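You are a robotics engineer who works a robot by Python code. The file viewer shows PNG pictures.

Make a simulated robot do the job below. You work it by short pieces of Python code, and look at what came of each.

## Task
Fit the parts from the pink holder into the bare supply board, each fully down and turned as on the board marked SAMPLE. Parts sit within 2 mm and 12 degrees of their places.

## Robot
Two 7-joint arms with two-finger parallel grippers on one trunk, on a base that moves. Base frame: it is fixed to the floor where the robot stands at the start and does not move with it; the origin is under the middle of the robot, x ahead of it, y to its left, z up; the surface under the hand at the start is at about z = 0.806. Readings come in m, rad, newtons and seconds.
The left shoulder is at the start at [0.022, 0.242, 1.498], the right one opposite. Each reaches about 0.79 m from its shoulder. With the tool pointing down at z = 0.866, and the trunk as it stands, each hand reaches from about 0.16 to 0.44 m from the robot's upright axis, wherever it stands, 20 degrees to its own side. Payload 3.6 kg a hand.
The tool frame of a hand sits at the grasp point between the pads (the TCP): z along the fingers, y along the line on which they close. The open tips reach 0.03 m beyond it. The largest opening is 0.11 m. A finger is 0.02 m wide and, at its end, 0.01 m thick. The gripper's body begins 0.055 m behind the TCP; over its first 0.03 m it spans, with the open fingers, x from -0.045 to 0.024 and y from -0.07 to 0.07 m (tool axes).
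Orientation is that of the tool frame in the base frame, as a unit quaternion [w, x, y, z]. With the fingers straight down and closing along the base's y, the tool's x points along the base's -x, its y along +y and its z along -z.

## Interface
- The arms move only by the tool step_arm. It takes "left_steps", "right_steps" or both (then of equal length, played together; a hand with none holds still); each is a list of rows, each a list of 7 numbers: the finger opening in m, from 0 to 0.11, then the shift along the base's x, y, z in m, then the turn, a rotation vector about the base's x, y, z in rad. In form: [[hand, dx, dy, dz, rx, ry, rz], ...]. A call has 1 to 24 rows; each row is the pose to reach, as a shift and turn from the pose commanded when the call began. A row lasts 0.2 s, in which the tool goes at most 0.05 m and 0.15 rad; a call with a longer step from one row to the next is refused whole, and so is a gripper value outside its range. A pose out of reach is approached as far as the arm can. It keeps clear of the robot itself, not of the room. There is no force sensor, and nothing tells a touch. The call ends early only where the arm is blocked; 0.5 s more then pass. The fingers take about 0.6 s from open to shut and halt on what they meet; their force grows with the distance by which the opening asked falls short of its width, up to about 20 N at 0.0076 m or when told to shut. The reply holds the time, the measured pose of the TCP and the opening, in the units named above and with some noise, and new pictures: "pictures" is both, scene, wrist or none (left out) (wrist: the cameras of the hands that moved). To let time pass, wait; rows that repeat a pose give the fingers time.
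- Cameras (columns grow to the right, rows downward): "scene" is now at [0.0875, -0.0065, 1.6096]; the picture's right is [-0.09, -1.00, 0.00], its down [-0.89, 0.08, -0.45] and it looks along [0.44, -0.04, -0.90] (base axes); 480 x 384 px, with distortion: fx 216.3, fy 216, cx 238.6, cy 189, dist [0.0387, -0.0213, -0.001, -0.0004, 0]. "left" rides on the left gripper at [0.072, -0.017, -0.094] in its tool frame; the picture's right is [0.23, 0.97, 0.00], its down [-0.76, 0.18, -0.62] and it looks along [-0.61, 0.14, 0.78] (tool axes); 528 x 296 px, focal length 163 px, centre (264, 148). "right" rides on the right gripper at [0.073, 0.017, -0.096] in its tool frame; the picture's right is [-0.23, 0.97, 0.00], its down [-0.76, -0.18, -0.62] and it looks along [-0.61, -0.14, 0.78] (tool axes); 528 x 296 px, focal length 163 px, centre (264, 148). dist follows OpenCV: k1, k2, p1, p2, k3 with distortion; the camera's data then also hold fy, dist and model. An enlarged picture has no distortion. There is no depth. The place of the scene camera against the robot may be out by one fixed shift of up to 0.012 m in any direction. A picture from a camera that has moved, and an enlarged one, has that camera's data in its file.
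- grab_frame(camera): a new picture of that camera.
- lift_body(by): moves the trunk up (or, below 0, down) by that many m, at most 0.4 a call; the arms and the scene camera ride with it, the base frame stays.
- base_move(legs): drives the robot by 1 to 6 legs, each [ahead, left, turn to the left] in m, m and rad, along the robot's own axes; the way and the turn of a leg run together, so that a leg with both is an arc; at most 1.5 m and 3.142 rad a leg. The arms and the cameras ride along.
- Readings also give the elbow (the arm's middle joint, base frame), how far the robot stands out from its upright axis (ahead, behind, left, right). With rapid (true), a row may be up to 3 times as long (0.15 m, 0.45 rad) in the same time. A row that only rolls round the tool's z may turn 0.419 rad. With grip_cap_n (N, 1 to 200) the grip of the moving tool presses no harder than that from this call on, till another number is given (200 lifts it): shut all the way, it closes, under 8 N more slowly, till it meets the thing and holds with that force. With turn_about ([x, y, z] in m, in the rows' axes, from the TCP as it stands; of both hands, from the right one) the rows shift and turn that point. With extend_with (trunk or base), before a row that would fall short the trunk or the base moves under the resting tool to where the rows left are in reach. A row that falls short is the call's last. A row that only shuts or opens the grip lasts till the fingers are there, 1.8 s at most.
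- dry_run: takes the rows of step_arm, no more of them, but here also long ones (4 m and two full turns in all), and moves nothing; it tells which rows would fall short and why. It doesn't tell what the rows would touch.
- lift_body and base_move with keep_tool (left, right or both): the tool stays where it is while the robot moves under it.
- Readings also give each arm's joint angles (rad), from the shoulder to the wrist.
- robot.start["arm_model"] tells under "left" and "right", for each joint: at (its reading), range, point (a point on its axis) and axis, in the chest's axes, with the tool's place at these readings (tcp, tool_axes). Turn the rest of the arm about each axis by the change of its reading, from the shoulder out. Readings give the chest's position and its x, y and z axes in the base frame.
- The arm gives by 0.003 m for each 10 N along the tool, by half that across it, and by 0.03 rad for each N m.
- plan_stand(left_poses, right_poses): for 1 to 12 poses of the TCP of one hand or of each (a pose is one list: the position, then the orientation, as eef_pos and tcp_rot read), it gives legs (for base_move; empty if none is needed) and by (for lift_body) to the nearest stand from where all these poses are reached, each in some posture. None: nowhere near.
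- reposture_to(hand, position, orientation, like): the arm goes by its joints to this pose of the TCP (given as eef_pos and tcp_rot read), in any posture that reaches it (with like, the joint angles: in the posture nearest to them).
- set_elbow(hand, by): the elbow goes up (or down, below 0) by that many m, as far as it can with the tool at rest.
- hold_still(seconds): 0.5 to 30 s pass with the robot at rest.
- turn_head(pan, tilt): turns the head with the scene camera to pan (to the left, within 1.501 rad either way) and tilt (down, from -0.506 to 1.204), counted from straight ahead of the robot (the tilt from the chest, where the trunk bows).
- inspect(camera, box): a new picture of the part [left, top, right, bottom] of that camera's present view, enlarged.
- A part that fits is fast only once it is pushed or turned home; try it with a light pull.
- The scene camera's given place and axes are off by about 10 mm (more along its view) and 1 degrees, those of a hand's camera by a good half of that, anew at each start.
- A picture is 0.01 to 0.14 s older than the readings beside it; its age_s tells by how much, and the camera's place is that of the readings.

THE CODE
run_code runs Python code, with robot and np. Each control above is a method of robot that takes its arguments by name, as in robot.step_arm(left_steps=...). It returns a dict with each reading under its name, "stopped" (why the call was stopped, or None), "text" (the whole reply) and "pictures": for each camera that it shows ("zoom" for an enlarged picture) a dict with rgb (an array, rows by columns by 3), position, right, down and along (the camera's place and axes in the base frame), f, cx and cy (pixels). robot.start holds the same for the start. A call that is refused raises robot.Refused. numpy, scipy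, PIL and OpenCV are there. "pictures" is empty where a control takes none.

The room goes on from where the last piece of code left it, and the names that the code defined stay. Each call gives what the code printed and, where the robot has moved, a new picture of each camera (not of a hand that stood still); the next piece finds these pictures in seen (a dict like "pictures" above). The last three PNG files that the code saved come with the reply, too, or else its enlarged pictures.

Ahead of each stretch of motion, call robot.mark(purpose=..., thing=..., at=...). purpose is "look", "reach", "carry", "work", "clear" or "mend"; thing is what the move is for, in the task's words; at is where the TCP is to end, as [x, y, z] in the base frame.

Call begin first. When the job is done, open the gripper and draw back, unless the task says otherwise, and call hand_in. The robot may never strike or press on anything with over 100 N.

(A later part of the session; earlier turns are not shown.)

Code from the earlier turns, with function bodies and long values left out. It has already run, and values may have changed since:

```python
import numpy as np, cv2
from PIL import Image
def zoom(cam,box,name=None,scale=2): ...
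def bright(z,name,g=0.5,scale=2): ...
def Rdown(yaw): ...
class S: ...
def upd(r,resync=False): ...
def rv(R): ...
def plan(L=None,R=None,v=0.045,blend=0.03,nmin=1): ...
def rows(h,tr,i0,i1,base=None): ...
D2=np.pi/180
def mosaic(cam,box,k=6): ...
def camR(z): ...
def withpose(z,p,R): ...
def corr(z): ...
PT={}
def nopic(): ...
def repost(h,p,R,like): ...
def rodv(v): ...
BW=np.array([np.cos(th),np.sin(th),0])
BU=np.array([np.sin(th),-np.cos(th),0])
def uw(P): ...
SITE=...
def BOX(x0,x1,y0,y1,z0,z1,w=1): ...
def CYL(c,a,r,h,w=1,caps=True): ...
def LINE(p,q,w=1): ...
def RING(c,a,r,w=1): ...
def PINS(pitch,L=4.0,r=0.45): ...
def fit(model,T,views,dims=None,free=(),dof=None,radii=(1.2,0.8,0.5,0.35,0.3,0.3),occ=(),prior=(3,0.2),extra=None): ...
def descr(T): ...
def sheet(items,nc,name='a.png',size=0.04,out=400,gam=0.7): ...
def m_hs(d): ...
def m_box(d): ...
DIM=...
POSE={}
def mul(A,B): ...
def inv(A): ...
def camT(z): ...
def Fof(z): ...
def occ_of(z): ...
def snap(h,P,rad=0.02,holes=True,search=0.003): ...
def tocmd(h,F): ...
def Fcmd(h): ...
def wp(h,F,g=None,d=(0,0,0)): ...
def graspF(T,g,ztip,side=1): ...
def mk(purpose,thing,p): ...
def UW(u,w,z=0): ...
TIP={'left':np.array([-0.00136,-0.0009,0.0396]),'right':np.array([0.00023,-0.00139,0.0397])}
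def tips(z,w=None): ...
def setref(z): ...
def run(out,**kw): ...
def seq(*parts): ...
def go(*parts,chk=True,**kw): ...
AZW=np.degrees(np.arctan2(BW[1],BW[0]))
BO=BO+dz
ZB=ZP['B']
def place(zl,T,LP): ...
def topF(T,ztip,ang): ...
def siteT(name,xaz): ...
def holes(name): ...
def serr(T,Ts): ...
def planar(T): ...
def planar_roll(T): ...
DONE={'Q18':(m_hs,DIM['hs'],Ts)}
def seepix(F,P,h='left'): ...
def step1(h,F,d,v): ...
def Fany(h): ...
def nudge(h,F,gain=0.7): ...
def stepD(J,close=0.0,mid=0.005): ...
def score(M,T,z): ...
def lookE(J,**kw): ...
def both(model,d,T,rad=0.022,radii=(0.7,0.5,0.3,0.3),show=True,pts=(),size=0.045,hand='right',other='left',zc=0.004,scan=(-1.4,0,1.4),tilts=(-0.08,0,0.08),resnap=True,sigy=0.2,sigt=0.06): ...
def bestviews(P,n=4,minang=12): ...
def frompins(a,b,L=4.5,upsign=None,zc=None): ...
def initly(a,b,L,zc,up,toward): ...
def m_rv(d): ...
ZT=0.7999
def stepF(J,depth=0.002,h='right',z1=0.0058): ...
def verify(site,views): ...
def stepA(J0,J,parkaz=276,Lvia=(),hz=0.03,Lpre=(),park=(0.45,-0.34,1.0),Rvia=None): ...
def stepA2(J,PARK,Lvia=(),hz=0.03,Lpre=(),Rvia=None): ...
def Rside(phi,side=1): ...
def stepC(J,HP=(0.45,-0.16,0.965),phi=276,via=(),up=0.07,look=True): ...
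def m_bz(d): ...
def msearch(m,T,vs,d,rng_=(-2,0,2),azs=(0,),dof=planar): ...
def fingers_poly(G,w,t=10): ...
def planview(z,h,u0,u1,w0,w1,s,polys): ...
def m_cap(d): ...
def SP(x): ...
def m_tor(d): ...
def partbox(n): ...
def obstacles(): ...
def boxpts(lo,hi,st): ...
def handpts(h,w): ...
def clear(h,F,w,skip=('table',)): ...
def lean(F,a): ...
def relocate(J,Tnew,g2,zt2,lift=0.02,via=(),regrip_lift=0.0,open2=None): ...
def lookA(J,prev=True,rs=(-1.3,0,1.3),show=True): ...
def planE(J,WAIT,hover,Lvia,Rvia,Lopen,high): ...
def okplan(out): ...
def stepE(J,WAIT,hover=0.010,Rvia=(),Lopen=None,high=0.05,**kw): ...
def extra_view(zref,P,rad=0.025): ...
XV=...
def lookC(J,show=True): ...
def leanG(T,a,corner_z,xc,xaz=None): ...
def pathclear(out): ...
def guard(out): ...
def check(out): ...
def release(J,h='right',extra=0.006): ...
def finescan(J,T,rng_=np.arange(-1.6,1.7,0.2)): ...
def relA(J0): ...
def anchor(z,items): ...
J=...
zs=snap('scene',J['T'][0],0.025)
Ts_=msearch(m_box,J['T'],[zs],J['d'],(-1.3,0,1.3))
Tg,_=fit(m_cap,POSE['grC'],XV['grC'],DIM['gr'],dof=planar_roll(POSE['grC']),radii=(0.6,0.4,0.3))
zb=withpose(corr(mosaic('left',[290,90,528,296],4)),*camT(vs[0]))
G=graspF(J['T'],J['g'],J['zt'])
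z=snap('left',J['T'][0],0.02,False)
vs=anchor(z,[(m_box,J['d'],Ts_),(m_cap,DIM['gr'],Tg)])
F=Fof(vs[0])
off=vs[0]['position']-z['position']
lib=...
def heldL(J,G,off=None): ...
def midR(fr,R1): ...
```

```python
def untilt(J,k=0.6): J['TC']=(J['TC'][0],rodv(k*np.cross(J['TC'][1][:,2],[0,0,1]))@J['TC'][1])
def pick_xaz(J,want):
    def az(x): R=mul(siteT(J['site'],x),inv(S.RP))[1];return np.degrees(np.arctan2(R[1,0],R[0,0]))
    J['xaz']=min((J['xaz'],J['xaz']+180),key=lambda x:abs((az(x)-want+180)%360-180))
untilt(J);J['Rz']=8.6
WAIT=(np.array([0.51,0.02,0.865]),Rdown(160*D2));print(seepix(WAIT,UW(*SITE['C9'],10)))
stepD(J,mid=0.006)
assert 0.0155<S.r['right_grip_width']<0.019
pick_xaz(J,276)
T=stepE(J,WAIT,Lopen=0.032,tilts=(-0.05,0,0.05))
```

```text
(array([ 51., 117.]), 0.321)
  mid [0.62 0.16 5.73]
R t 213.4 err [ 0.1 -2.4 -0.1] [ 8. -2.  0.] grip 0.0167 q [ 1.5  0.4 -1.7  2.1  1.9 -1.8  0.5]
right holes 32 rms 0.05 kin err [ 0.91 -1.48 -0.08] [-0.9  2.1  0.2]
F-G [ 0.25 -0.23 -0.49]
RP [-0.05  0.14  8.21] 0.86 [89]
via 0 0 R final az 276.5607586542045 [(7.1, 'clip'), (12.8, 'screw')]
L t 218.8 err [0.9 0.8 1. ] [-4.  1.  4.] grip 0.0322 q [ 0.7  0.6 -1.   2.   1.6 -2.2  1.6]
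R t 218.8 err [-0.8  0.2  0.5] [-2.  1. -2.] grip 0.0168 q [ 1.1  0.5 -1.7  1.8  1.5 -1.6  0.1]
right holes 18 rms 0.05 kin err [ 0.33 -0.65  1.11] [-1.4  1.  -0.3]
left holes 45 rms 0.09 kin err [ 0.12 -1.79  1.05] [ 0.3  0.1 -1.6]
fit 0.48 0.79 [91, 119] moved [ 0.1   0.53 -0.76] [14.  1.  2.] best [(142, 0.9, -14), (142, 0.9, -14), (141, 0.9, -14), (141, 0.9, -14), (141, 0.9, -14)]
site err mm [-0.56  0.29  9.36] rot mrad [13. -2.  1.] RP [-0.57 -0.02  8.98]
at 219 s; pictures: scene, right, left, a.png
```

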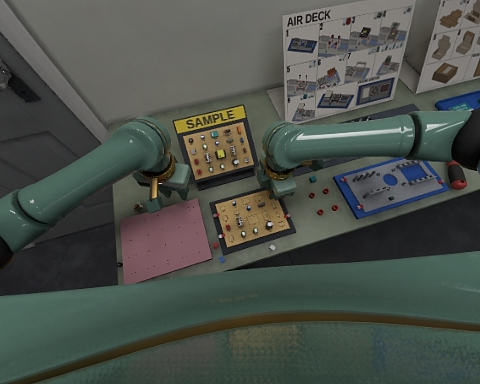

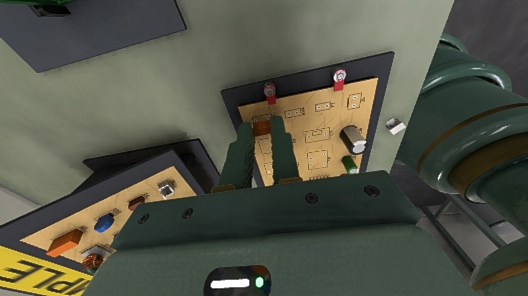

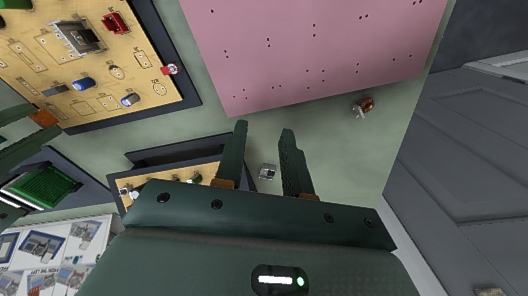

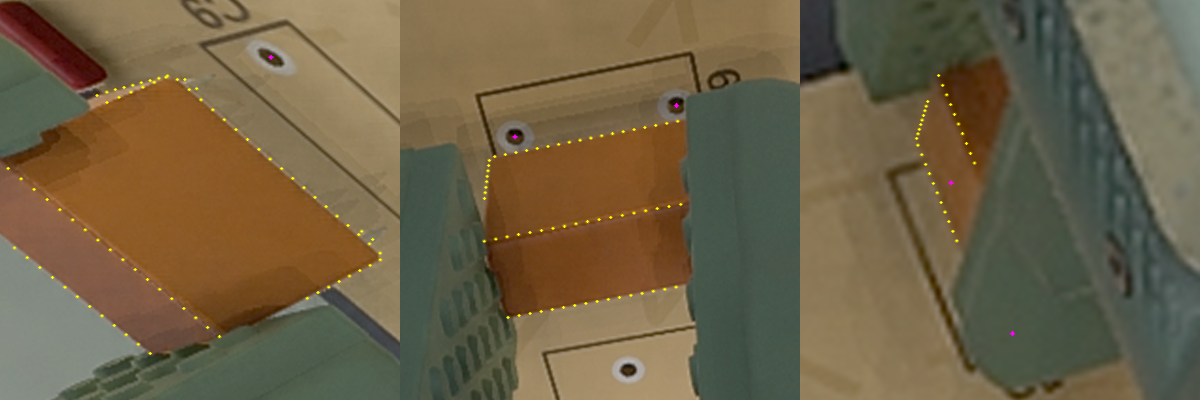

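```python
ok=stepF(J);assert ok
J0=J
_obs=obstacles
def obstacles():
    BF=(BO,np.column_stack([BU,BW,[0,0,1]]));zt=(ZT-ZB)*1e3
    O=[o for o in _obs() if o[0]!='standbase']+[('standbase',BF,np.array([-53,169.5,zt]),np.array([128,339,zt+6])),('wall',BF,np.array([-600,517,zt]),np.array([900,600,900]))]
    for w in range(185,330,12): O.append(('cheek',BF,np.array([-43,w,zt]),np.array([118,w+12,zt+30+0.577*(w+12-177)-4])))
    return O
relA(J0)
T=POSE['hsA']
J=dict(name='second heat sink',m=m_hs,d=DIM['hs'],T=T,lean=33,top=24,Rang=90,Lopen=0.033,Ropen=0.036,Rz=14.6,site='Q19',xaz=AZW+180,size=0.055)
G=leanG(T[0],33,ZT+0.0015,4.3,69.2);J['G']=G;print(clear('left',G,0.033))
PARK=(np.array([0.45,-0.34,1.05]),Rdown(366*D2));F=Fcmd('right')
mk('reach',J['name'],wp('left',G,None,(0,0,0.02))[0])
go(dict(R=[wp('right',F,None,(0,-0.04,0.06)),wp('right',PARK,J['Ropen'])],L=[wp('left',lean((np.array([0.58,0.09,0.875]),Rdown(100*D2)),15)),wp('left',G,0.033,(0.0,0.03,0.04)),wp('left',G,0.033,(0.002,0.007,0.018))]))
z=snap('left',T[0]+T[1][:,2]*0.01,0.025);zs=snap('scene',T[0]+T[1][:,2]*0.01,0.025);zs['occ']=z['occ']
T2=msearch(m_hs,T,[z],J['d'],(-1.3,0,1.3));print(descr(T2),((T2[0]-T[0])*1e3).round(2),z['nh'])
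sheet([dict(z=z,M=m_hs(DIM['hs']),T=T2,pts=tips(z)),dict(z=zs,M=m_hs(DIM['hs']),T=T,pts=tips(z))]+[dict(z=v,M=m_box(DIM['or']),T=S.Tprev,size=0.035) for v in S.vprev],4,size=0.06,out=380)
```

```text
site err mm [0.41 0.11 5.81] rot mrad [1. 3. 0.]
    site err mm [0.26 0.25 2.41] rot mrad [1. 3. 0.]
    site err mm [-0.16 -0.26  0.22] rot mrad [ 3.  4. -0.]
lag [ 0.01 -0.19  2.22]
R t 222.5 err [-0.6  0.7 -1.3] [-1. -1.  0.] grip 0.0232 q [ 1.2  0.5 -1.7  1.9  1.6 -1.7  0.1]
right holes 17 rms 0.03 kin err [ 0.34 -1.    0.64] [-1.2  1.1  1.4]
left holes 43 rms 0.08 kin err [ 0.1  -1.85  1.08] [ 0.2 -0.1 -1.6]
C9 site err mm [-0.18 -0.28 -0.01] rot mrad [-17.   1.  -1.] 0.9 [130, 138]
{'fingers': [(21.3, 'standbase'), (30.4, 'cheek')], 'body': [(8.3, 'panel')], 'camera': [(43.6, 'table')]}
L t 226.1 err [ 0.2 -0.3 -0.6] [5. 3. 2.] grip 0.0322 q [ 0.7  0.4 -0.7  1.1  1.8 -1.7 -1. ]
R t 226.1 err [ 1.3 -0.3 -1. ] [ 7. -6.  0.] grip 0.0361 q [ 1.5  1.  -1.4  2.3  2.2 -2.  -1.4]
left holes 12 rms 0.10 kin err [-0.02  0.06 -0.51] [ 0.8 -0.2  0.4]
base [0.6334 0.0247 0.8069] pins az 68.9 el -0.0 up 90.0 [ 0.07 -0.16  0.  ] 12
at 226 s; pictures: scene, right, left, a.png
```

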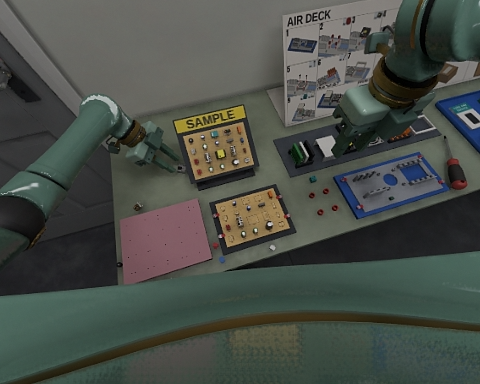

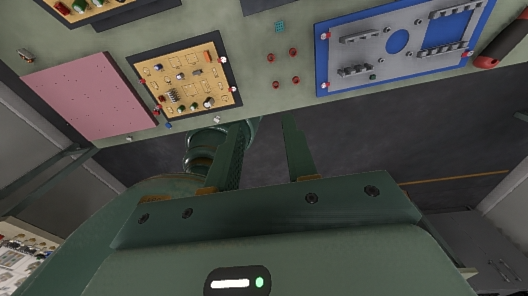

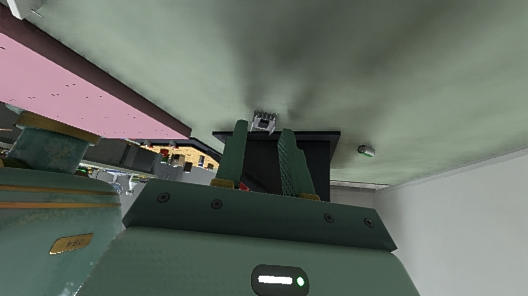

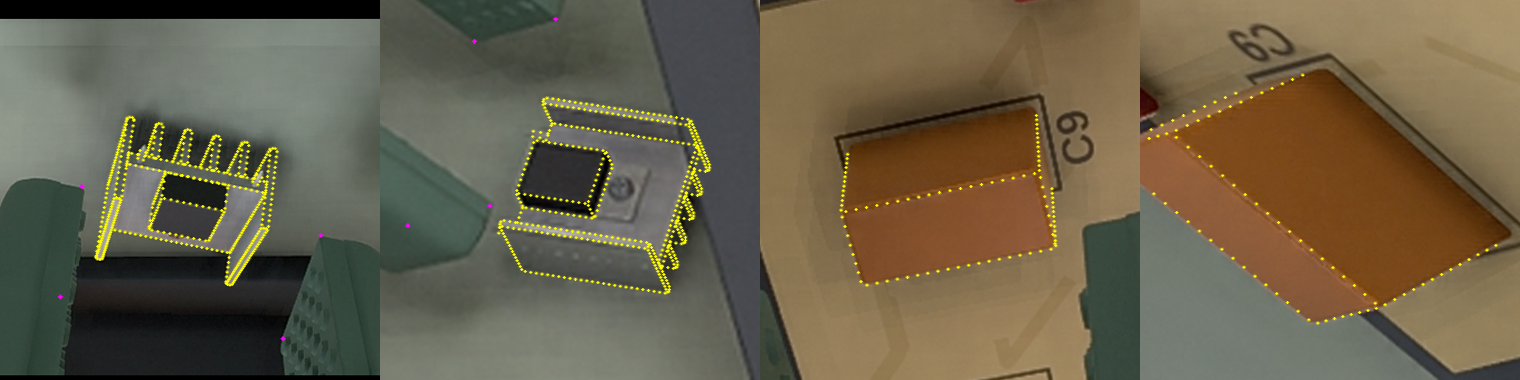

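```python
import inspect
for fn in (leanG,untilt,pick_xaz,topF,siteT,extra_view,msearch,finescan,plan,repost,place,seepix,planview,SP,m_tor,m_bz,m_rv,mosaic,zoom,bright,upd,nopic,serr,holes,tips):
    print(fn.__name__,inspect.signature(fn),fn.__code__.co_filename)
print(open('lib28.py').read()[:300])
print({k:np.round(v,1).tolist() for k,v in SITE.items()})
print(list(POSE))
print(TIP, Fcmd('left')[0], J['G'][0])
```

```text
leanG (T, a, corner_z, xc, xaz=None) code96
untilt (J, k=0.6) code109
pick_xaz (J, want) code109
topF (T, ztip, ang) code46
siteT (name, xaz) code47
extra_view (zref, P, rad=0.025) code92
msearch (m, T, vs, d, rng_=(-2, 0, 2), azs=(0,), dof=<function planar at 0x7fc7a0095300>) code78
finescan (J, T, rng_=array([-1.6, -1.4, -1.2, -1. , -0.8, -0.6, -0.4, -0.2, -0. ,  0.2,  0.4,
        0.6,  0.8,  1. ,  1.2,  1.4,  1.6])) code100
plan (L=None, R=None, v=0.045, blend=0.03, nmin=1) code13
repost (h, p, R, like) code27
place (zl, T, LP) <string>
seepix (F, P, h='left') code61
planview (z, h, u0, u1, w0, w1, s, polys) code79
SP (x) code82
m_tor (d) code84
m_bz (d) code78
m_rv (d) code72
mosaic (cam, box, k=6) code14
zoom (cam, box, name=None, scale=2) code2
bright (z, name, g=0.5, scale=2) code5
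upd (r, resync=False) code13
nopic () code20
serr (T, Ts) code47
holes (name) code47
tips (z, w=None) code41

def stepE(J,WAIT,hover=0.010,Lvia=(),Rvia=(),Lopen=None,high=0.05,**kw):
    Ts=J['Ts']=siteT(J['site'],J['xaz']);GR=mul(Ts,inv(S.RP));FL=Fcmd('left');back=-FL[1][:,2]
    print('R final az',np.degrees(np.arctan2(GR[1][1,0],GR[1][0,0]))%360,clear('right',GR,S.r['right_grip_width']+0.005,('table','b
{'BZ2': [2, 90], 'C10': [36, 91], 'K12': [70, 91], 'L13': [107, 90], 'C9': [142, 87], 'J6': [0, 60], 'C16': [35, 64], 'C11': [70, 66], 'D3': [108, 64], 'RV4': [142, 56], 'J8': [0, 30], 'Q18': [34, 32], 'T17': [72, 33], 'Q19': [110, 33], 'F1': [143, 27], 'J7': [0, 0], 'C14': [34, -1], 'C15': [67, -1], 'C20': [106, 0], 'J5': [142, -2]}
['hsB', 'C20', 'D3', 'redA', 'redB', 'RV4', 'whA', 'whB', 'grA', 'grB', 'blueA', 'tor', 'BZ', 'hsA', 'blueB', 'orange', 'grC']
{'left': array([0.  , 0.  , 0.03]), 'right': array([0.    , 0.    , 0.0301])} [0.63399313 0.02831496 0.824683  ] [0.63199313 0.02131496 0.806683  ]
at 226 s; pictures: none, as the robot has not moved
```

```python
T0=J['T'];z=snap('left',T0[0]+T0[1][:,2]*0.008,0.026);F=Fof(z);print('F-G',((F[0]-J['G'][0])*1e3).round(2),(rv(F[1]@J['G'][1].T)*1e3).round(1))
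T=msearch(J['m'],T0,[z],J['d'],(-1.3,0,1.3));T,_=fit(J['m'],T,[z],J['d'],dof=planar(T),radii=(0.5,0.3,0.3));print(descr(T),S.fit)
sheet([dict(z=z,M=J['m'](J['d']),T=T,pts=tips(z),size=0.07),dict(z=z,T=T,size=0.07)],2,out=500)
print(clear('left',J['G'],0.033))
print(mul(inv(J['G']),T))
```

```text
left holes 12 rms 0.10 kin err [-0.02  0.06 -0.5 ] [ 0.8 -0.2  0.4]
F-G [ 2.69  6.97 17.55] [ 4.3 -0.7  1.5]
base [0.6334 0.0247 0.8069] pins az 68.9 el -0.0 up 90.0 {'rms': 0.45, 'inl': 0.84, 'n': [540], 'sd': [0.029, 0.058, 0.002]}
{'fingers': [(21.3, 'standbase'), (30.4, 'cheek')], 'body': [(8.3, 'panel')], 'camera': [(43.9, 'table')]}
(array([ 0.00299647,  0.0001204 , -0.00220468]), array([[-0.00398807, -0.54463904, -0.83866109],
       [ 0.99998869, -0.        , -0.00475523],
       [ 0.00258989, -0.83867057,  0.54463288]]))
at 226 s; pictures: a.png
```

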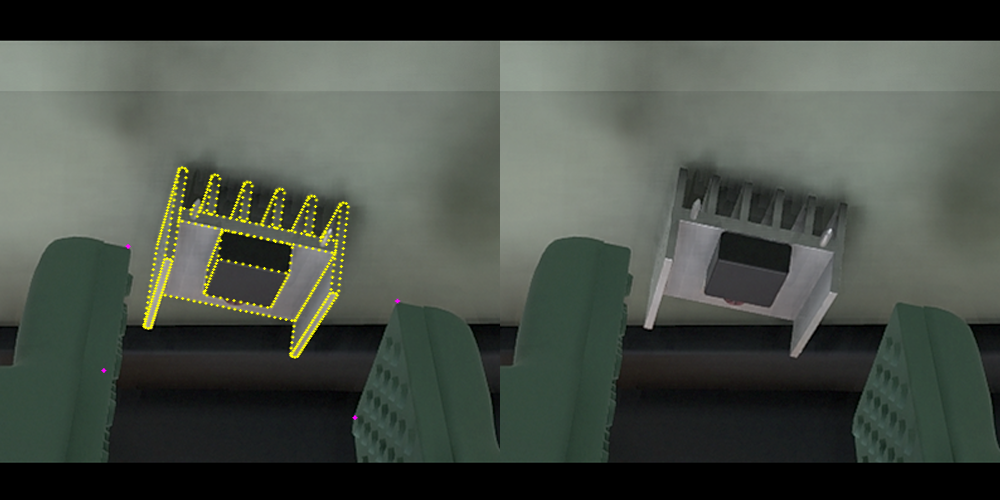

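```python
setref(z);J['T']=T
G=leanG(T[0],33,ZT+0.0015,4.3,68.9) if False else J['G']
y=G[1][:,1];G=(G[0]+y*((T[0]-G[0])@y),G[1]);J['G']=G
mk('reach',J['name'],tocmd('left',G)[0])
step1('left',G,(0.0006,0.002,0.006),0.012);F=Fany('left')
if F is not None: print('  mid',((F[0]-G[0])*1e3).round(2)); nudge('left',F)
go(dict(L=[wp('left',G)],v=0.005),('grip',{'left':0.0},1))
z=heldL(J,G)
sheet([dict(z=z,M=J['m'](J['d']),T=J['TB'],pts=tips(z),size=0.06)],1,out=500)
```

```text
L t 228.2 err [ 0.4 -0.9 -0.6] [ 1.  0. -3.] grip 0.0232 q [ 0.7  0.4 -0.7  1.   1.8 -1.7 -1.1]
F-G [ 0.46  0.09 -0.26]
base [0.6339 0.0247 0.8069] pins az 68.7 el -0.0 up 90.0 0.81 [372]
LP [ 2.77  0.08 -2.38]
at 228 s; pictures: scene, left, a.png
```

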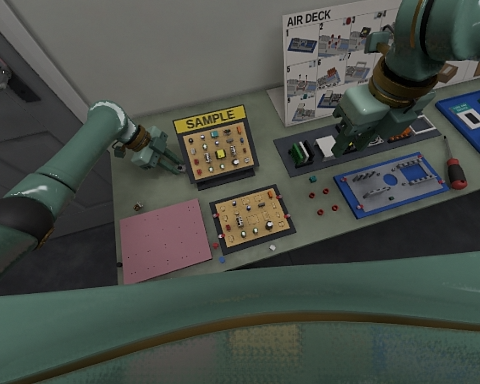

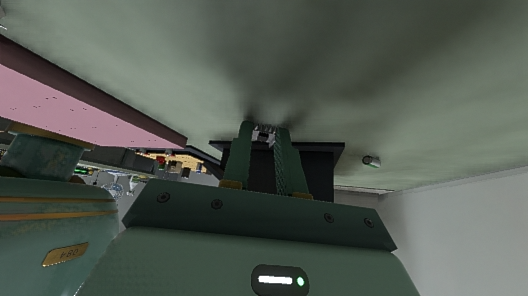

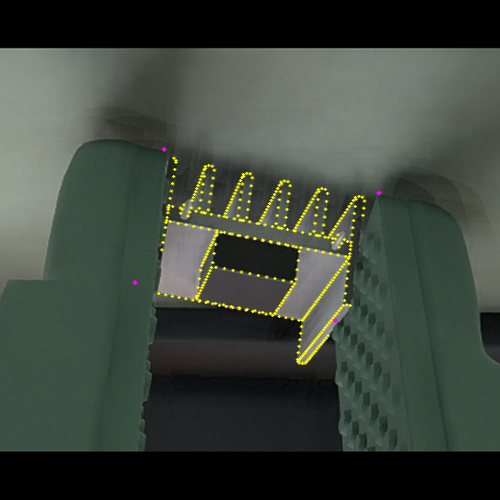

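```python
def planC(J,HP,RL,Raz,Lvia,Rvia=(),up=0.07):
    LP=J['LP'];FL=(np.array(HP)-RL@LP[0],RL);Tp=mul(FL,LP)
    FR=(np.array(HP)+[0,0,J['top']*1e-3+0.012],Rdown(Raz*D2));F0=Fcmd('left')
    return seq(dict(L=Lvia+[wp('left',FL)],R=list(Rvia)+[wp('right',FR,J['Ropen'])])),FL,FR,Tp
F0=Fcmd('left');print(Fcmd('right')[0],np.degrees(np.arctan2(Fcmd('right')[1][1,0],Fcmd('right')[1][0,0])))
RL=Rside(276*D2)@rodv([0,-33*D2,0])
for HP in [(0.45,-0.16,1.04),(0.45,-0.14,1.02),(0.45,-0.16,1.00)]:
    back=-F0[1][:,2]
    Lvia=[wp('left',F0,None,back*0.035+[0,0,0.01]),wp('left',(np.array([0.55,0.07,0.93]),midR(0.35,RL)))]
    o,FL,FR,Tp=planC(J,HP,RL,96,Lvia)
    print(HP,len(o['left'][0]),Tp[1][:,2].round(3),np.degrees(np.arctan2(Tp[1][1,1],Tp[1][0,1])),okplan(o),pathclear(o))
```

```text
[ 0.45 -0.34  1.05] 5.999999999999932
(0.45, -0.16, 1.04) 16 [-0.008 -0.004  1.   ] 96.0375288734791 (True, 'every row is in reach') {('left', 'fingers'): (32.2, 'standbase', 0), ('left', 'body'): (7.9, 'panel', 0), ('left', 'camera'): (27.4, 'Q18', 15), ('right', 'fingers'): (222.1, 'S_C20', 11), ('right', 'body'): (274.3, 'S_L13', 11), ('right', 'camera'): (287.3, 'S_L13', 6)}
(0.45, -0.14, 1.02) 16 [-0.008 -0.004  1.   ] 96.0375288734791 (True, 'every row is in reach') {('left', 'fingers'): (32.2, 'standbase', 0), ('left', 'body'): (7.9, 'panel', 0), ('left', 'camera'): (13.5, 'J8', 15), ('right', 'fingers'): (205.9, 'S_C20', 12), ('right', 'body'): (258.8, 'S_L13', 12), ('right', 'camera'): (278.0, 'S_L13', 7)}
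(0.45, -0.16, 1.0) 16 [-0.008 -0.004  1.   ] 96.0375288734791 (True, 'every row is in reach') {('left', 'fingers'): (32.2, 'standbase', 0), ('left', 'body'): (7.9, 'panel', 0), ('left', 'camera'): (-4.2, 'J8', 14), ('right', 'fingers'): (189.7, 'S_C20', 15), ('right', 'body'): (243.8, 'S_L13', 15), ('right', 'camera'): (270.2, 'S_L13', 7)}
at 228 s; pictures: scene
```

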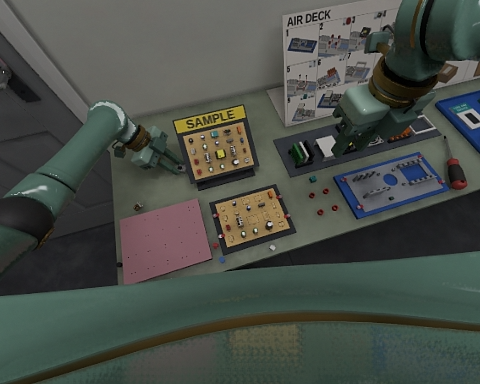

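```python
def planC(J,HP,RL,Lvia,Rvia=()):
    LP=J['LP'];FL=(np.array(HP)-RL@LP[0],RL);Tp=mul(FL,LP)
    FR=topF(Tp,J['top']+12,J['Rang'])
    return seq(dict(L=Lvia+[wp('left',FL)],R=list(Rvia)+[wp('right',FR,J['Ropen'])])),FL,FR,Tp
for pit,HP in [(15,(0.45,-0.16,1.0)),(10,(0.45,-0.16,0.985))]:
    RL=Rside(276*D2)@rodv([0,-pit*D2,0])
    Lvia=[wp('left',F0,None,back*0.035+[0,0,0.01]),wp('left',(np.array([0.55,0.07,0.93]),midR(0.35,RL)))]
    o,FL,FR,Tp=planC(J,HP,RL,Lvia)
    print(HP,len(o['left'][0]),Tp[1][:,2].round(3),FR[0].round(4),FR[1].round(2).tolist(),okplan(o),pathclear(o))
    print([np.round(np.degrees(np.arctan2(R[1,0],R[0,0]))) for R in o['right'][1]])
    print('R grasp clear of L fingers',mul(inv(FL),topF(Tp,J['Rz'],90))[0]*1e3)
```

```text
(0.45, -0.16, 1.0) 15 [ 0.025 -0.312  0.95 ] [ 0.4509 -0.1712  1.0342] [[-0.1, 0.99, -0.02], [0.94, 0.1, 0.31], [0.31, 0.01, -0.95]] (True, 'every row is in reach') {('left', 'fingers'): (31.5, 'standbase', 0), ('left', 'body'): (8.1, 'panel', 0), ('left', 'camera'): (31.4, 'holder', 13), ('right', 'fingers'): (186.0, 'S_C20', 14), ('right', 'body'): (237.4, 'S_L13', 14), ('right', 'camera'): (285.9, 'S_L13', 7)}
[7.0, 11.0, 18.0, 25.0, 32.0, 39.0, 47.0, 54.0, 61.0, 69.0, 76.0, 84.0, 90.0, 95.0, 96.0]
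R grasp clear of L fingers [-9.44917906 -0.03126499  5.61599055]
(0.45, -0.16, 0.985) 15 [ 0.033 -0.393  0.919] [ 0.4512 -0.1741  1.0181] [[-0.1, 0.99, -0.03], [0.91, 0.1, 0.39], [0.39, 0.01, -0.92]] (True, 'every row is in reach') {('left', 'fingers'): (31.2, 'standbase', 0), ('left', 'body'): (8.1, 'panel', 0), ('left', 'camera'): (25.7, 'holder', 14), ('right', 'fingers'): (171.7, 'S_C20', 14), ('right', 'body'): (221.8, 'S_Q19', 14), ('right', 'camera'): (282.2, 'S_L13', 8)}
[7.0, 11.0, 18.0, 25.0, 32.0, 39.0, 46.0, 54.0, 61.0, 68.0, 76.0, 84.0, 90.0, 94.0, 96.0]
R grasp clear of L fingers [-9.44917906 -0.03126499  5.61599055]
at 228 s; pictures: scene
```

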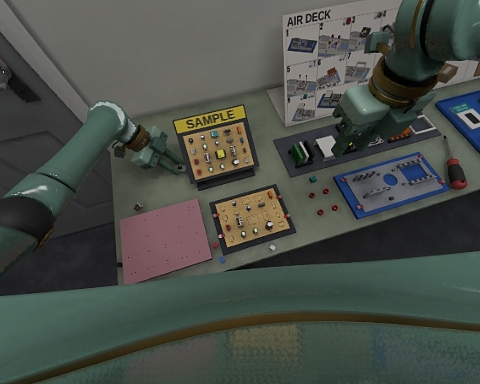

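```python
J['Rz']=14.8
RL=Rside(276*D2)@rodv([0,-15*D2,0]);HP=(0.45,-0.16,1.0)
Lvia=[wp('left',F0,None,back*0.035+[0,0,0.01]),wp('left',(np.array([0.55,0.07,0.94]),midR(0.35,RL)))]
o,FL,FR,Tp=planC(J,HP,RL,Lvia);check(o)
mk('carry',J['name']+', upright to the right hand',tocmd('left',FL)[0]);run(o)
lookC(J)
```

```text
L t 231.7 err [ 0.2  0.8 -0.9] [ 1.  1. -1.] grip 0.0233 q [-0.1  0.1 -0.3  1.8  2.2 -1.2 -1.4]
R t 231.7 err [-1.9  0.4  0.8] [-6.  5.  4.] grip 0.0361 q [ 1.1  0.6 -1.2  2.2  2.  -2.  -2.7]
right holes 16 rms 0.03 kin err [-1.92 -1.9   0.04] [ 1.9 -0.2 -1. ]
in L: moved [ 0.04  0.01 -0.01] [ 2. -1.  0.] 0.73 [372]
in R+S: moved [-1.29 -2.08  0.47] 0.86 [505, 448] tilt [  28. -314.] holes 42 [(739, -0.1), (739, -0.1), (738, -0.1), (738, -0.1), (627, 1.4)]
at 232 s; pictures: scene, right, left, a.png
```

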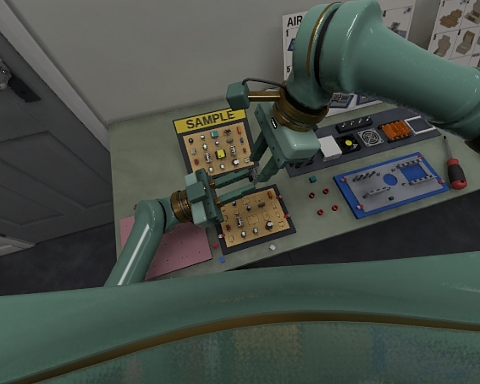

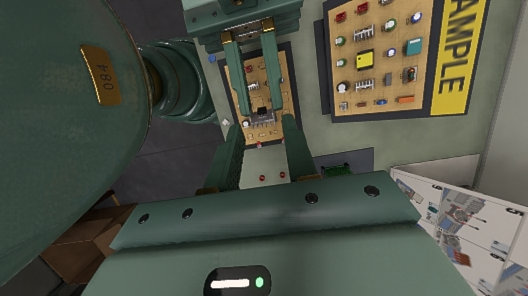

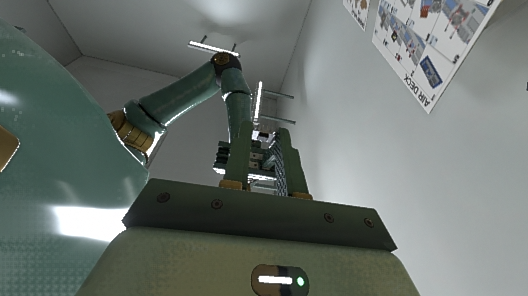

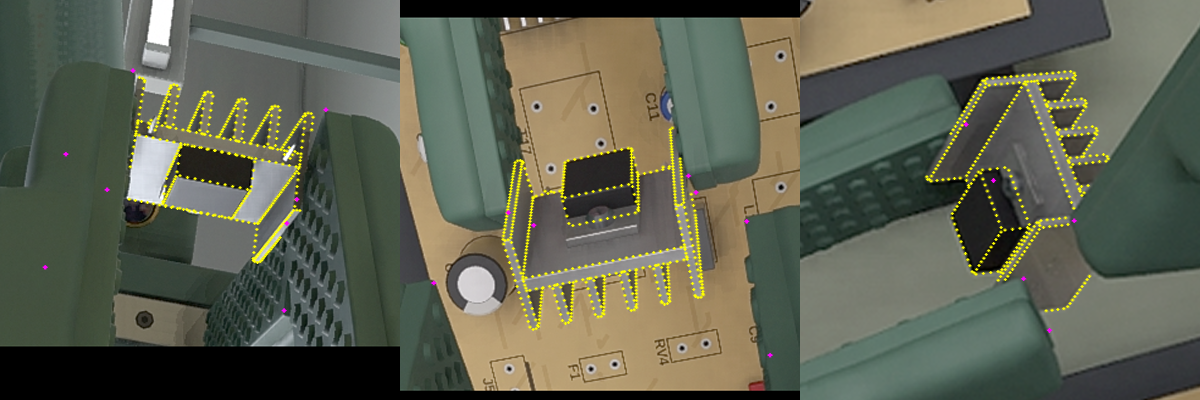

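```python
stepD(J,mid=0.006)
sheet([dict(z=J['zD'],M=J['m'](J['d']),T=J['TD'],pts=tips(J['zD']),size=0.055)],1,out=450)
print(S.RP[1].round(3))
```

```text
mid [ 0.42 -1.05  6.58]
R t 233.8 err [-0.6 -0.4  0.7] [ 0.  2. -3.] grip 0.0233 q [ 1.1  0.5 -1.2  2.2  1.9 -2.  -2.8]
right holes 14 rms 0.05 kin err [-2.62 -1.46  0.54] [ 2.  -1.6 -0.9]
F-G [-0.34  0.47 -0.21]
RP [-0.62 -0.08 14.28] 0.88 [315]
[[ 0.007  1.    -0.003]
 [ 1.    -0.007  0.001]
 [ 0.001 -0.003 -1.   ]]
at 234 s; pictures: scene, right, a.png
```

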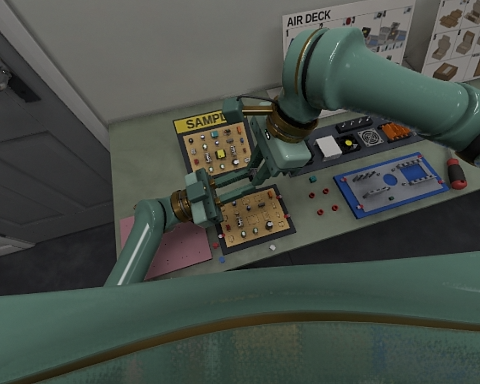

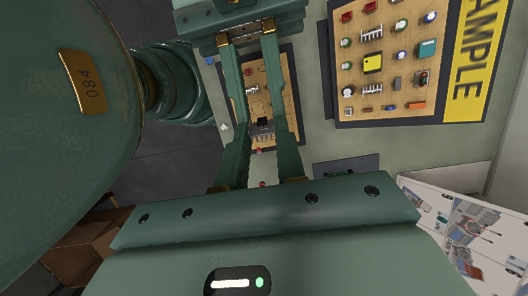

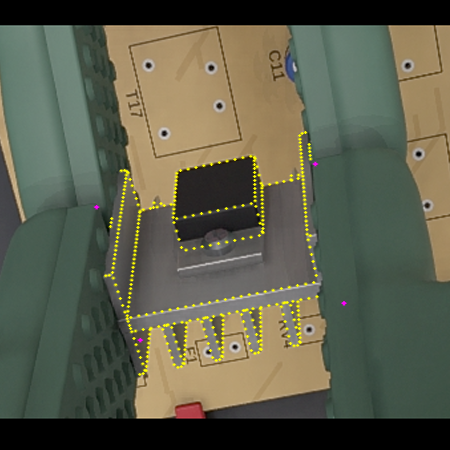

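```python
Ts=siteT('Q19',J['xaz']);GR=mul(Ts,inv(S.RP));print(uw(Ts[0]),uw(DONE['C20'][2][0]),uw(DONE['D3'][2][0]))
for w in (0.0233,0.0265,0.028): print(w,clear('right',GR,w,('table','board')))
zl,zr,zs=J['zC'];FLf=Fof(zl)
def fl(w,ts=(0,10,12),zs_=(0,-6,-12,-22)):
    M=[]
    for s in (-1,1):
        for x in (-10,10):
            for t in ts: M.append(LINE([x,s*(w/2+t),0],[x,s*(w/2+t),-22]))
            for z_ in (-12,): M.append(LINE([x,s*(w/2),z_],[x,s*(w/2+12),z_]))
    return M
zr2=extra_view(zr,FLf[0],0.035) if False else zr
sheet([dict(z=dict(v,occ=[]),M=[m for m in fl(23.3) if m['p'][0]<0],T=FLf,cen=FLf[0]-FLf[1][:,2]*0.006-FLf[1][:,0]*0.01,size=0.05) for v in (zr,zs)],2,out=600)
```

```text
[110.  33.] [106.   0.] [108.  64.]
0.0233 {'fingers': [(2.3, 'C20'), (6.5, 'D3')], 'body': [(73.3, 'C20')], 'camera': [(120.4, 'screw')]}
0.0265 {'fingers': [(0.7, 'C20'), (4.9, 'D3')], 'body': [(73.3, 'C20')], 'camera': [(120.4, 'screw')]}
0.028 {'fingers': [(-0.1, 'C20'), (4.2, 'D3')], 'body': [(73.3, 'C20')], 'camera': [(120.2, 'screw')]}
at 234 s; pictures: a.png
```

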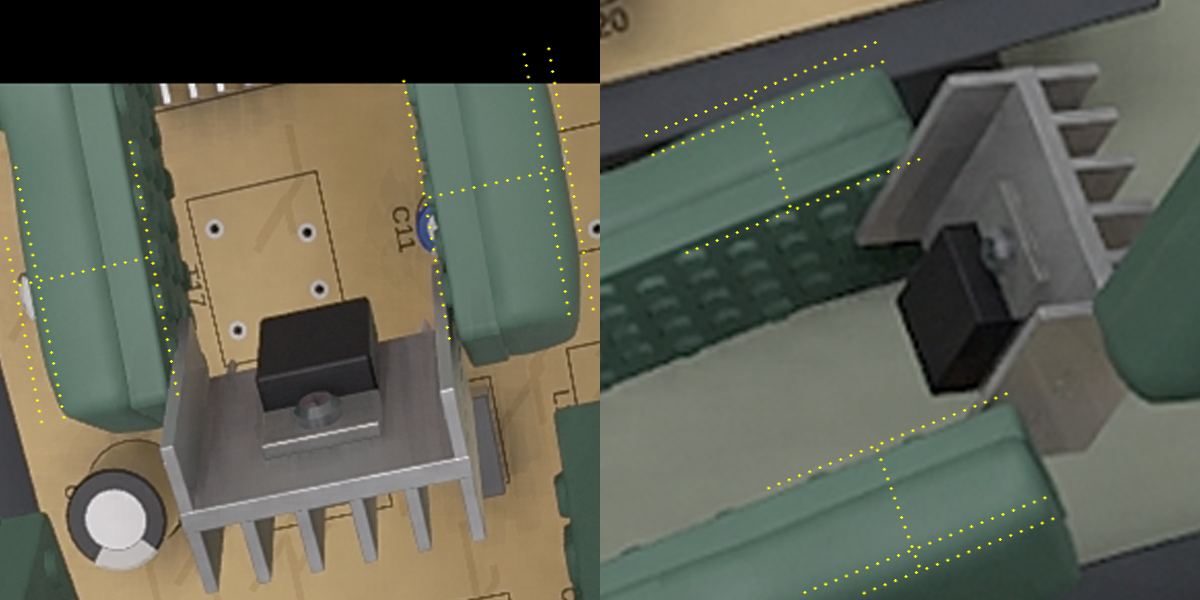

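```python
Fr=Fcmd('right');print(GR[0])
Rvia=[wp('right',(np.array([(Fr[0][0]+GR[0][0])/2,(Fr[0][1]+GR[0][1])/2-0.01,0.97]),Rdown(6*D2)))]
WAIT=(np.array([0.47,0.035,0.86]),Rdown(165*D2))
T=stepE(J,WAIT,hover=0.016,Rvia=Rvia,Lopen=0.03,tilts=(-0.05,0,0.05))
```

```text
[ 0.42864237 -0.20633202  0.82777727]
left hand would fall short: row 8, 21, 22, 23, 24 (row 8: the arm would meet the robot's body; short by 0.006 m and 0.052 rad; another posture of the arm reaches the last pose; with extend_with the robot looks for a place from which the rows are in reach)
right hand would fall short: row 23, 24 (row 23: joint 3, 7 at its end (1 is at the shoulder); short by 0.011 m and 2.985 rad; another posture of the arm reaches the last pose; with extend_with the robot looks for a place from which the rows are in reach)
Traceback (most recent call last):
  File "code128", line 4, in <module>
    T=stepE(J,WAIT,hover=0.016,Rvia=Rvia,Lopen=0.03,tilts=(-0.05,0,0.05))
RuntimeError: dry run
at 234 s; pictures: scene
```

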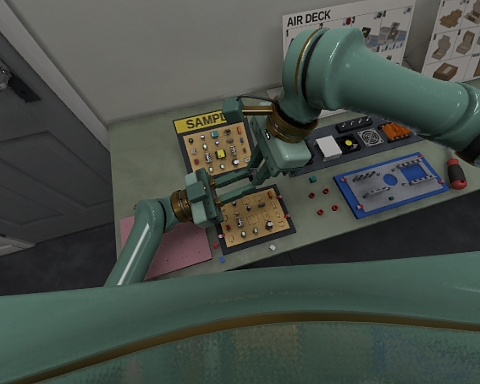

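```python
src='''
def unwrap(rs):
    out=[];prev=np.zeros(3)
    for r in rs:
        v=np.array(r[4:7]);t=np.linalg.norm(v)
        if t>1e-6:
            c=[v,v*(t-2*np.pi)/t];v=min(c,key=lambda a:np.linalg.norm(a-prev))
        prev=v;out.append(list(r[:4])+[float(a) for a in v])
    return out
def okplan(out):
    n=len(next(iter(out.values()))[0]);idx=np.unique(np.linspace(0,n-1,min(n,24)).round().astype(int))
    d=robot.dry_run(**{h+'_steps':unwrap([rows(h,tr,i,i+1)[0] for i in idx]) for h,tr in out.items()})['text']
    return 'every row' in d,d
'''
open('lib35.py','w').write(src);exec(src)
FL=Fcmd('left');back=-FL[1][:,2]
for yaw,pit in [(0,0),(15,0),(25,0),(25,-15),(35,0),(-15,0)]:
    R=rodv([0,0,yaw*D2])@rodv(np.cross(back,[0,0,1])*pit*D2)@FL[1]
    o=planE(J,WAIT,0.016,[wp('left',(FL[0]+back*0.12+[0,0,0.025],R))],Rvia,0.03,0.05);k,d=okplan(o);print(yaw,pit,len(o['left'][0]),d[:260])
    if k: print(pathclear(o));break
```

```text
0 0 30 every row is in reach
{('left', 'fingers'): (82.5, 'clip', 26), ('left', 'body'): (66.1, 'holder', 1), ('left', 'camera'): (19.7, 'holder', 1), ('right', 'fingers'): (9.9, 'C20', 29), ('right', 'body'): (89.3, 'C20', 29), ('right', 'camera'): (135.0, 'C20', 29)}
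at 234 s; pictures: scene
```

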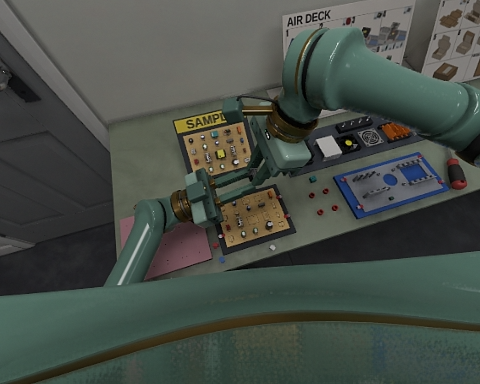

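```python
mk('carry',J['name']+' to '+J['site'],tocmd('right',GR)[0]);run(o)
T=lookE(J,tilts=(-0.05,0,0.05))
```

```text
L t 241.6 err [ 0.1 -0.9 -0.3] [1. 1. 5.] grip 0.0303 q [ 0.3  0.4 -0.6  2.1  1.5 -2.6  1.7]
R t 241.6 err [-1.3  1.5 -2.2] [-6.  1.  5.] grip 0.0233 q [ 1.1  0.5 -1.7  2.   1.5 -1.7  0.3]
right holes 17 rms 0.04 kin err [ 0.19 -0.87 -0.41] [ 0.6  0.8 -0.3]
left holes 52 rms 0.09 kin err [ 0.02 -0.92  0.31] [ 0.2  0.2 -2.1]
fit 0.54 0.71 [362, 245] moved [-0.06 -0.37  0.63] [-3. -2. -3.] best [(450, -0.7, 3), (450, -0.7, 3), (450, -0.7, 4), (450, -0.7, 3), (449, -0.7, 3)]
site err mm [-0.39 -1.56 16.75] rot mrad [ 5. -0.  3.] RP [-0.26  0.02 13.65]
at 242 s; pictures: scene, right, left, a.png
```

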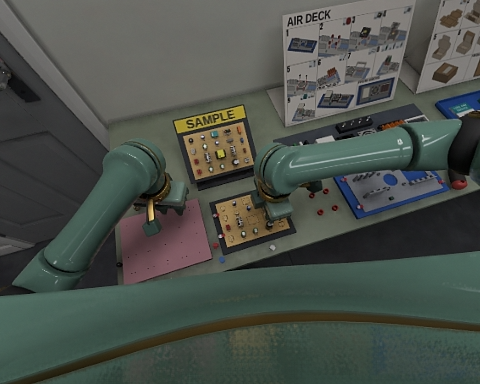

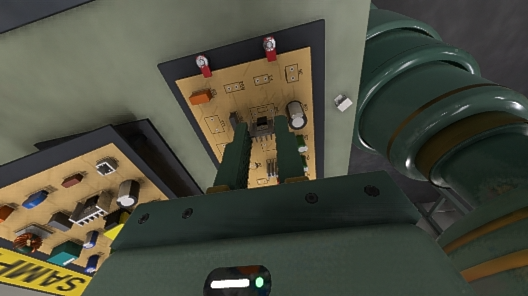

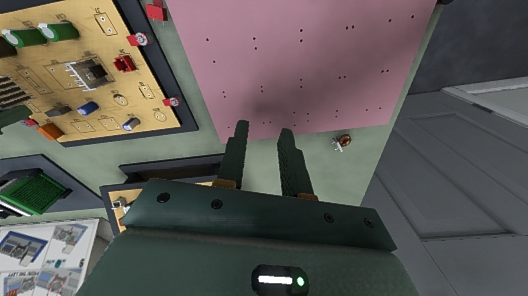

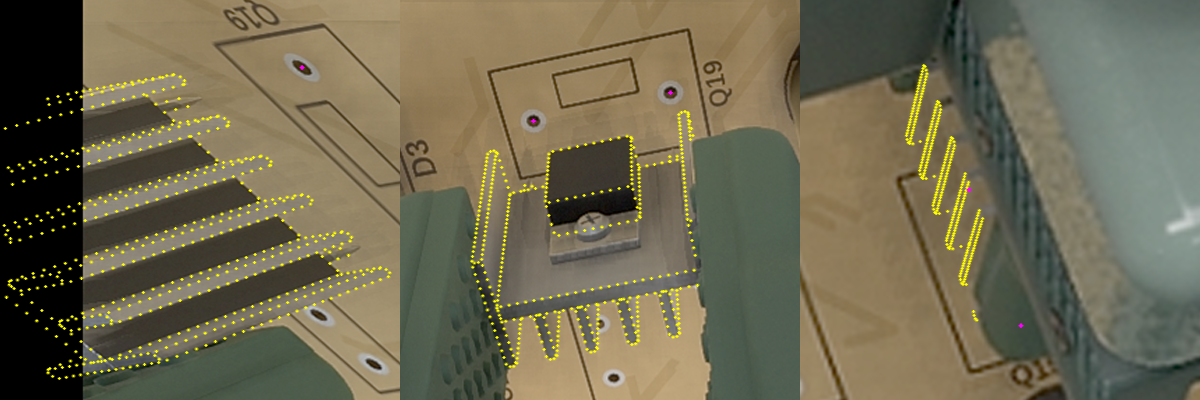

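```python
print(stepF(J))
zr=snap('right',J['Ts'][0]+[0,0,0.012],0.04);zl=snap('left',J['Ts'][0]+[0,0,0.012],0.035)
F=Fof(zr);Tn=mul(F,S.RP)
for v in (zr,zl): v['occ']=[occ_of(zr),occ_of(zl)]+S.others
sheet([dict(z=v,M=J['m'](J['d']),T=Tn,cen=Tn[0]+[-0.008,0,0.012],size=0.07) for v in (zr,zl)],2,out=550)
```

```text
site err mm [-0.61  0.79  5.39] rot mrad [5. 0. 3.]
    site err mm [-0.08 -0.58  5.17] rot mrad [-3.  2. -7.]
    site err mm [ 0.47 -0.21  2.66] rot mrad [-4.  2. -6.]
    site err mm [0.03 0.02 0.1 ] rot mrad [-3.  2. -6.]
lag [-0.26 -0.03  2.1 ]
True
right holes 13 rms 0.03 kin err [ 0.14 -0.07 -0.1 ] [-0.9  0.9 -0.1]
left holes 48 rms 0.08 kin err [ 0.05 -0.84  0.27] [ 0.2  0.4 -2.1]
at 245 s; pictures: scene, right, a.png
```

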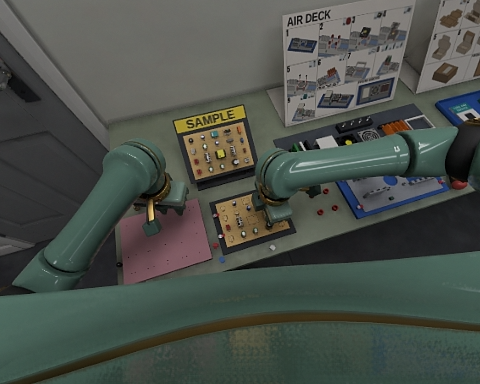

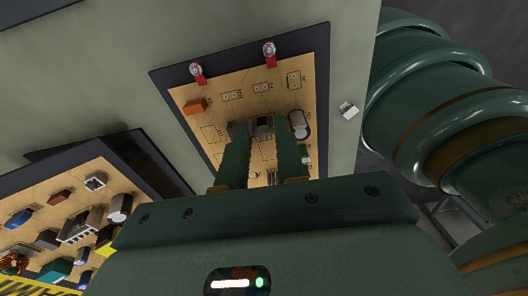

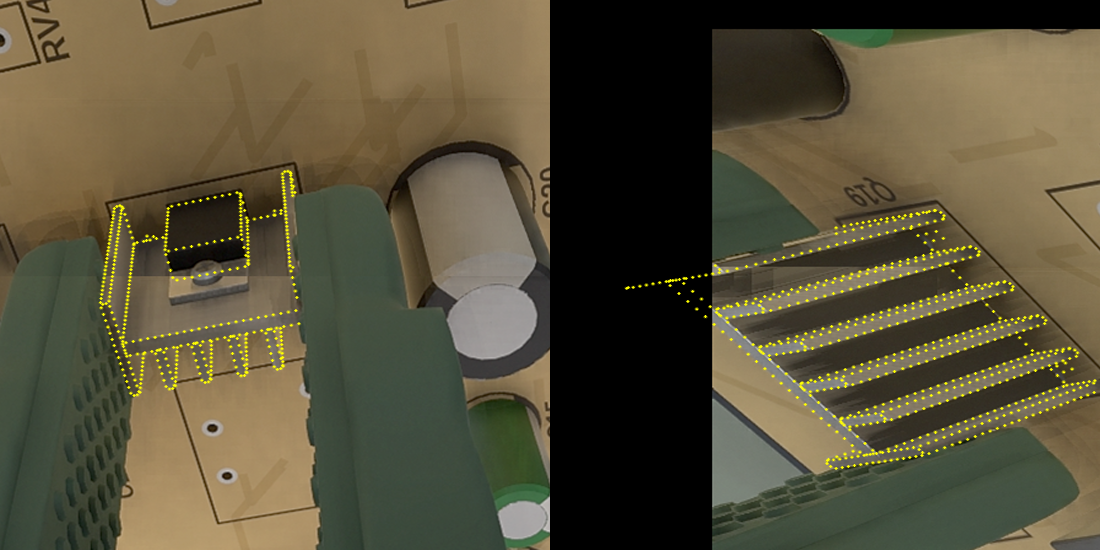

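```python
Tt=POSE['tor'];print(descr(Tt),uw(Tt[0]));print(m_tor(DIM['tor']))
cen=Tt[0]+Tt[1][:,2]*0.01
vt=[snap('left',cen,0.028),snap('scene',cen,0.028)]
its=[dict(z=v,M=M,T=Tt,cen=cen,size=0.055,gam=0.55) for M in (None,m_tor(DIM['tor'])) for v in vt]
sheet(its,2,out=500)
print([ (n,uw(PT[n]).round(1)) for n in PT if n.startswith('L13')])
```

```text
base [0.5309 0.1382 0.8073] pins az -57.8 el 9.3 up 90.4 [-220.41834586  172.80632984]
[{'t': 'b', 'lo': array([-9.81601571, -6.69184149,  0.        ]), 'hi': array([9.81601571, 6.69184149, 2.82335207]), 'w': 1}, {'t': 'c', 'c': array([ 0., -4., 13.]), 'a': array([0., 1., 0.]), 'r': 10, 'h': 8, 'w': 0, 'caps': True}, {'t': 'c', 'c': array([-7. ,  0. , -3.3]), 'a': array([0., 0., 1.]), 'r': 0.45, 'h': 3.3, 'w': 1, 'caps': False, 'pin': 1}, {'t': 'c', 'c': array([ 7. ,  0. , -3.3]), 'a': array([0., 0., 1.]), 'r': 0.45, 'h': 3.3, 'w': 1, 'caps': False, 'pin': 1}]
left holes 48 rms 0.08 kin err [ 0.05 -0.84  0.27] [ 0.2  0.4 -2.1]
[('L13_0', array([114.,  90.])), ('L13_1', array([100.,  90.]))]
at 245 s; pictures: a.png
```

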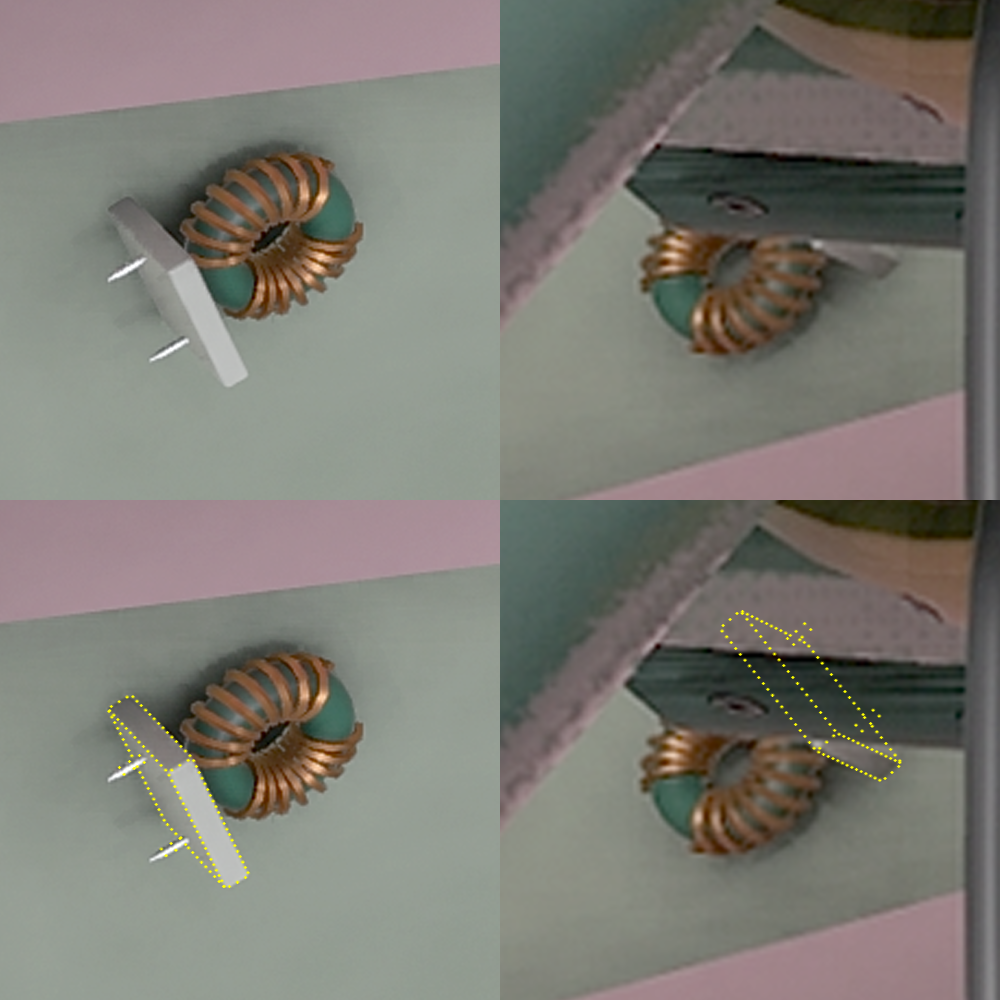

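```python
def m_tor(d):
    return [BOX(-d['W']/2,d['W']/2,-d['D']/2,d['D']/2,0,d['H']),dict(CYL([0,-4,d['zc']],[0,1,0],d['r'],8),w=0)]+PINS(14,d['L'])
d=dict(DIM['tor']);v0=dict(vt[0],occ=[])
Tt2,d2=fit(m_tor,Tt,[v0],d,free=('W','D','H'),dof=np.c_[planar(Tt),[0,0,0,1,0,0]],radii=(0.9,0.6,0.4,0.3));print(descr(Tt2),d2,S.fit)
Mx=m_tor(d2)+[RING([0,0,13.3],[0,1,0],11),RING([0,4,13.3],[0,1,0],7.2)];Mx=[m for m in Mx if m['w']>0]
sheet([dict(z=v,M=Mx,T=Tt2,cen=cen,size=0.04,gam=0.55) for v in vt],2,out=550)
FLw=Fcmd('left')
for side in (-1,1):
    G=graspF(Tt2,6,ZT+0.0015,side);az=np.degrees(np.arctan2(G[1][1,0],G[1][0,0]));print(side,az,G[0],clear('left',G,0.03))
```

```text
base [0.5308 0.1382 0.8073] pins az -57.9 el 9.5 up 90.4 {'W': 19.647628034396757, 'D': 13.520240421007138, 'H': 2.7839146136545145, 'zc': 13, 'r': 10, 'L': 4.5} {'rms': 0.25, 'inl': 0.97, 'n': [163], 'sd': [0.095, 0.072, 0.006, 0.008, 0.296, 0.301, 0.078]}
-1 122.07710003532418 [0.53272199 0.13514413 0.8014    ] {'fingers': [(7.5, 'holder'), (130.4, 'panel')], 'body': [(70.5, 'holder')], 'camera': [(98.4, 'holder')]}
1 -57.92289996467582 [0.53272199 0.13514413 0.8014    ] {'fingers': [(7.5, 'holder'), (130.4, 'panel')], 'body': [(70.5, 'holder')], 'camera': [(66.5, 'panel')]}
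at 245 s; pictures: a.png
```

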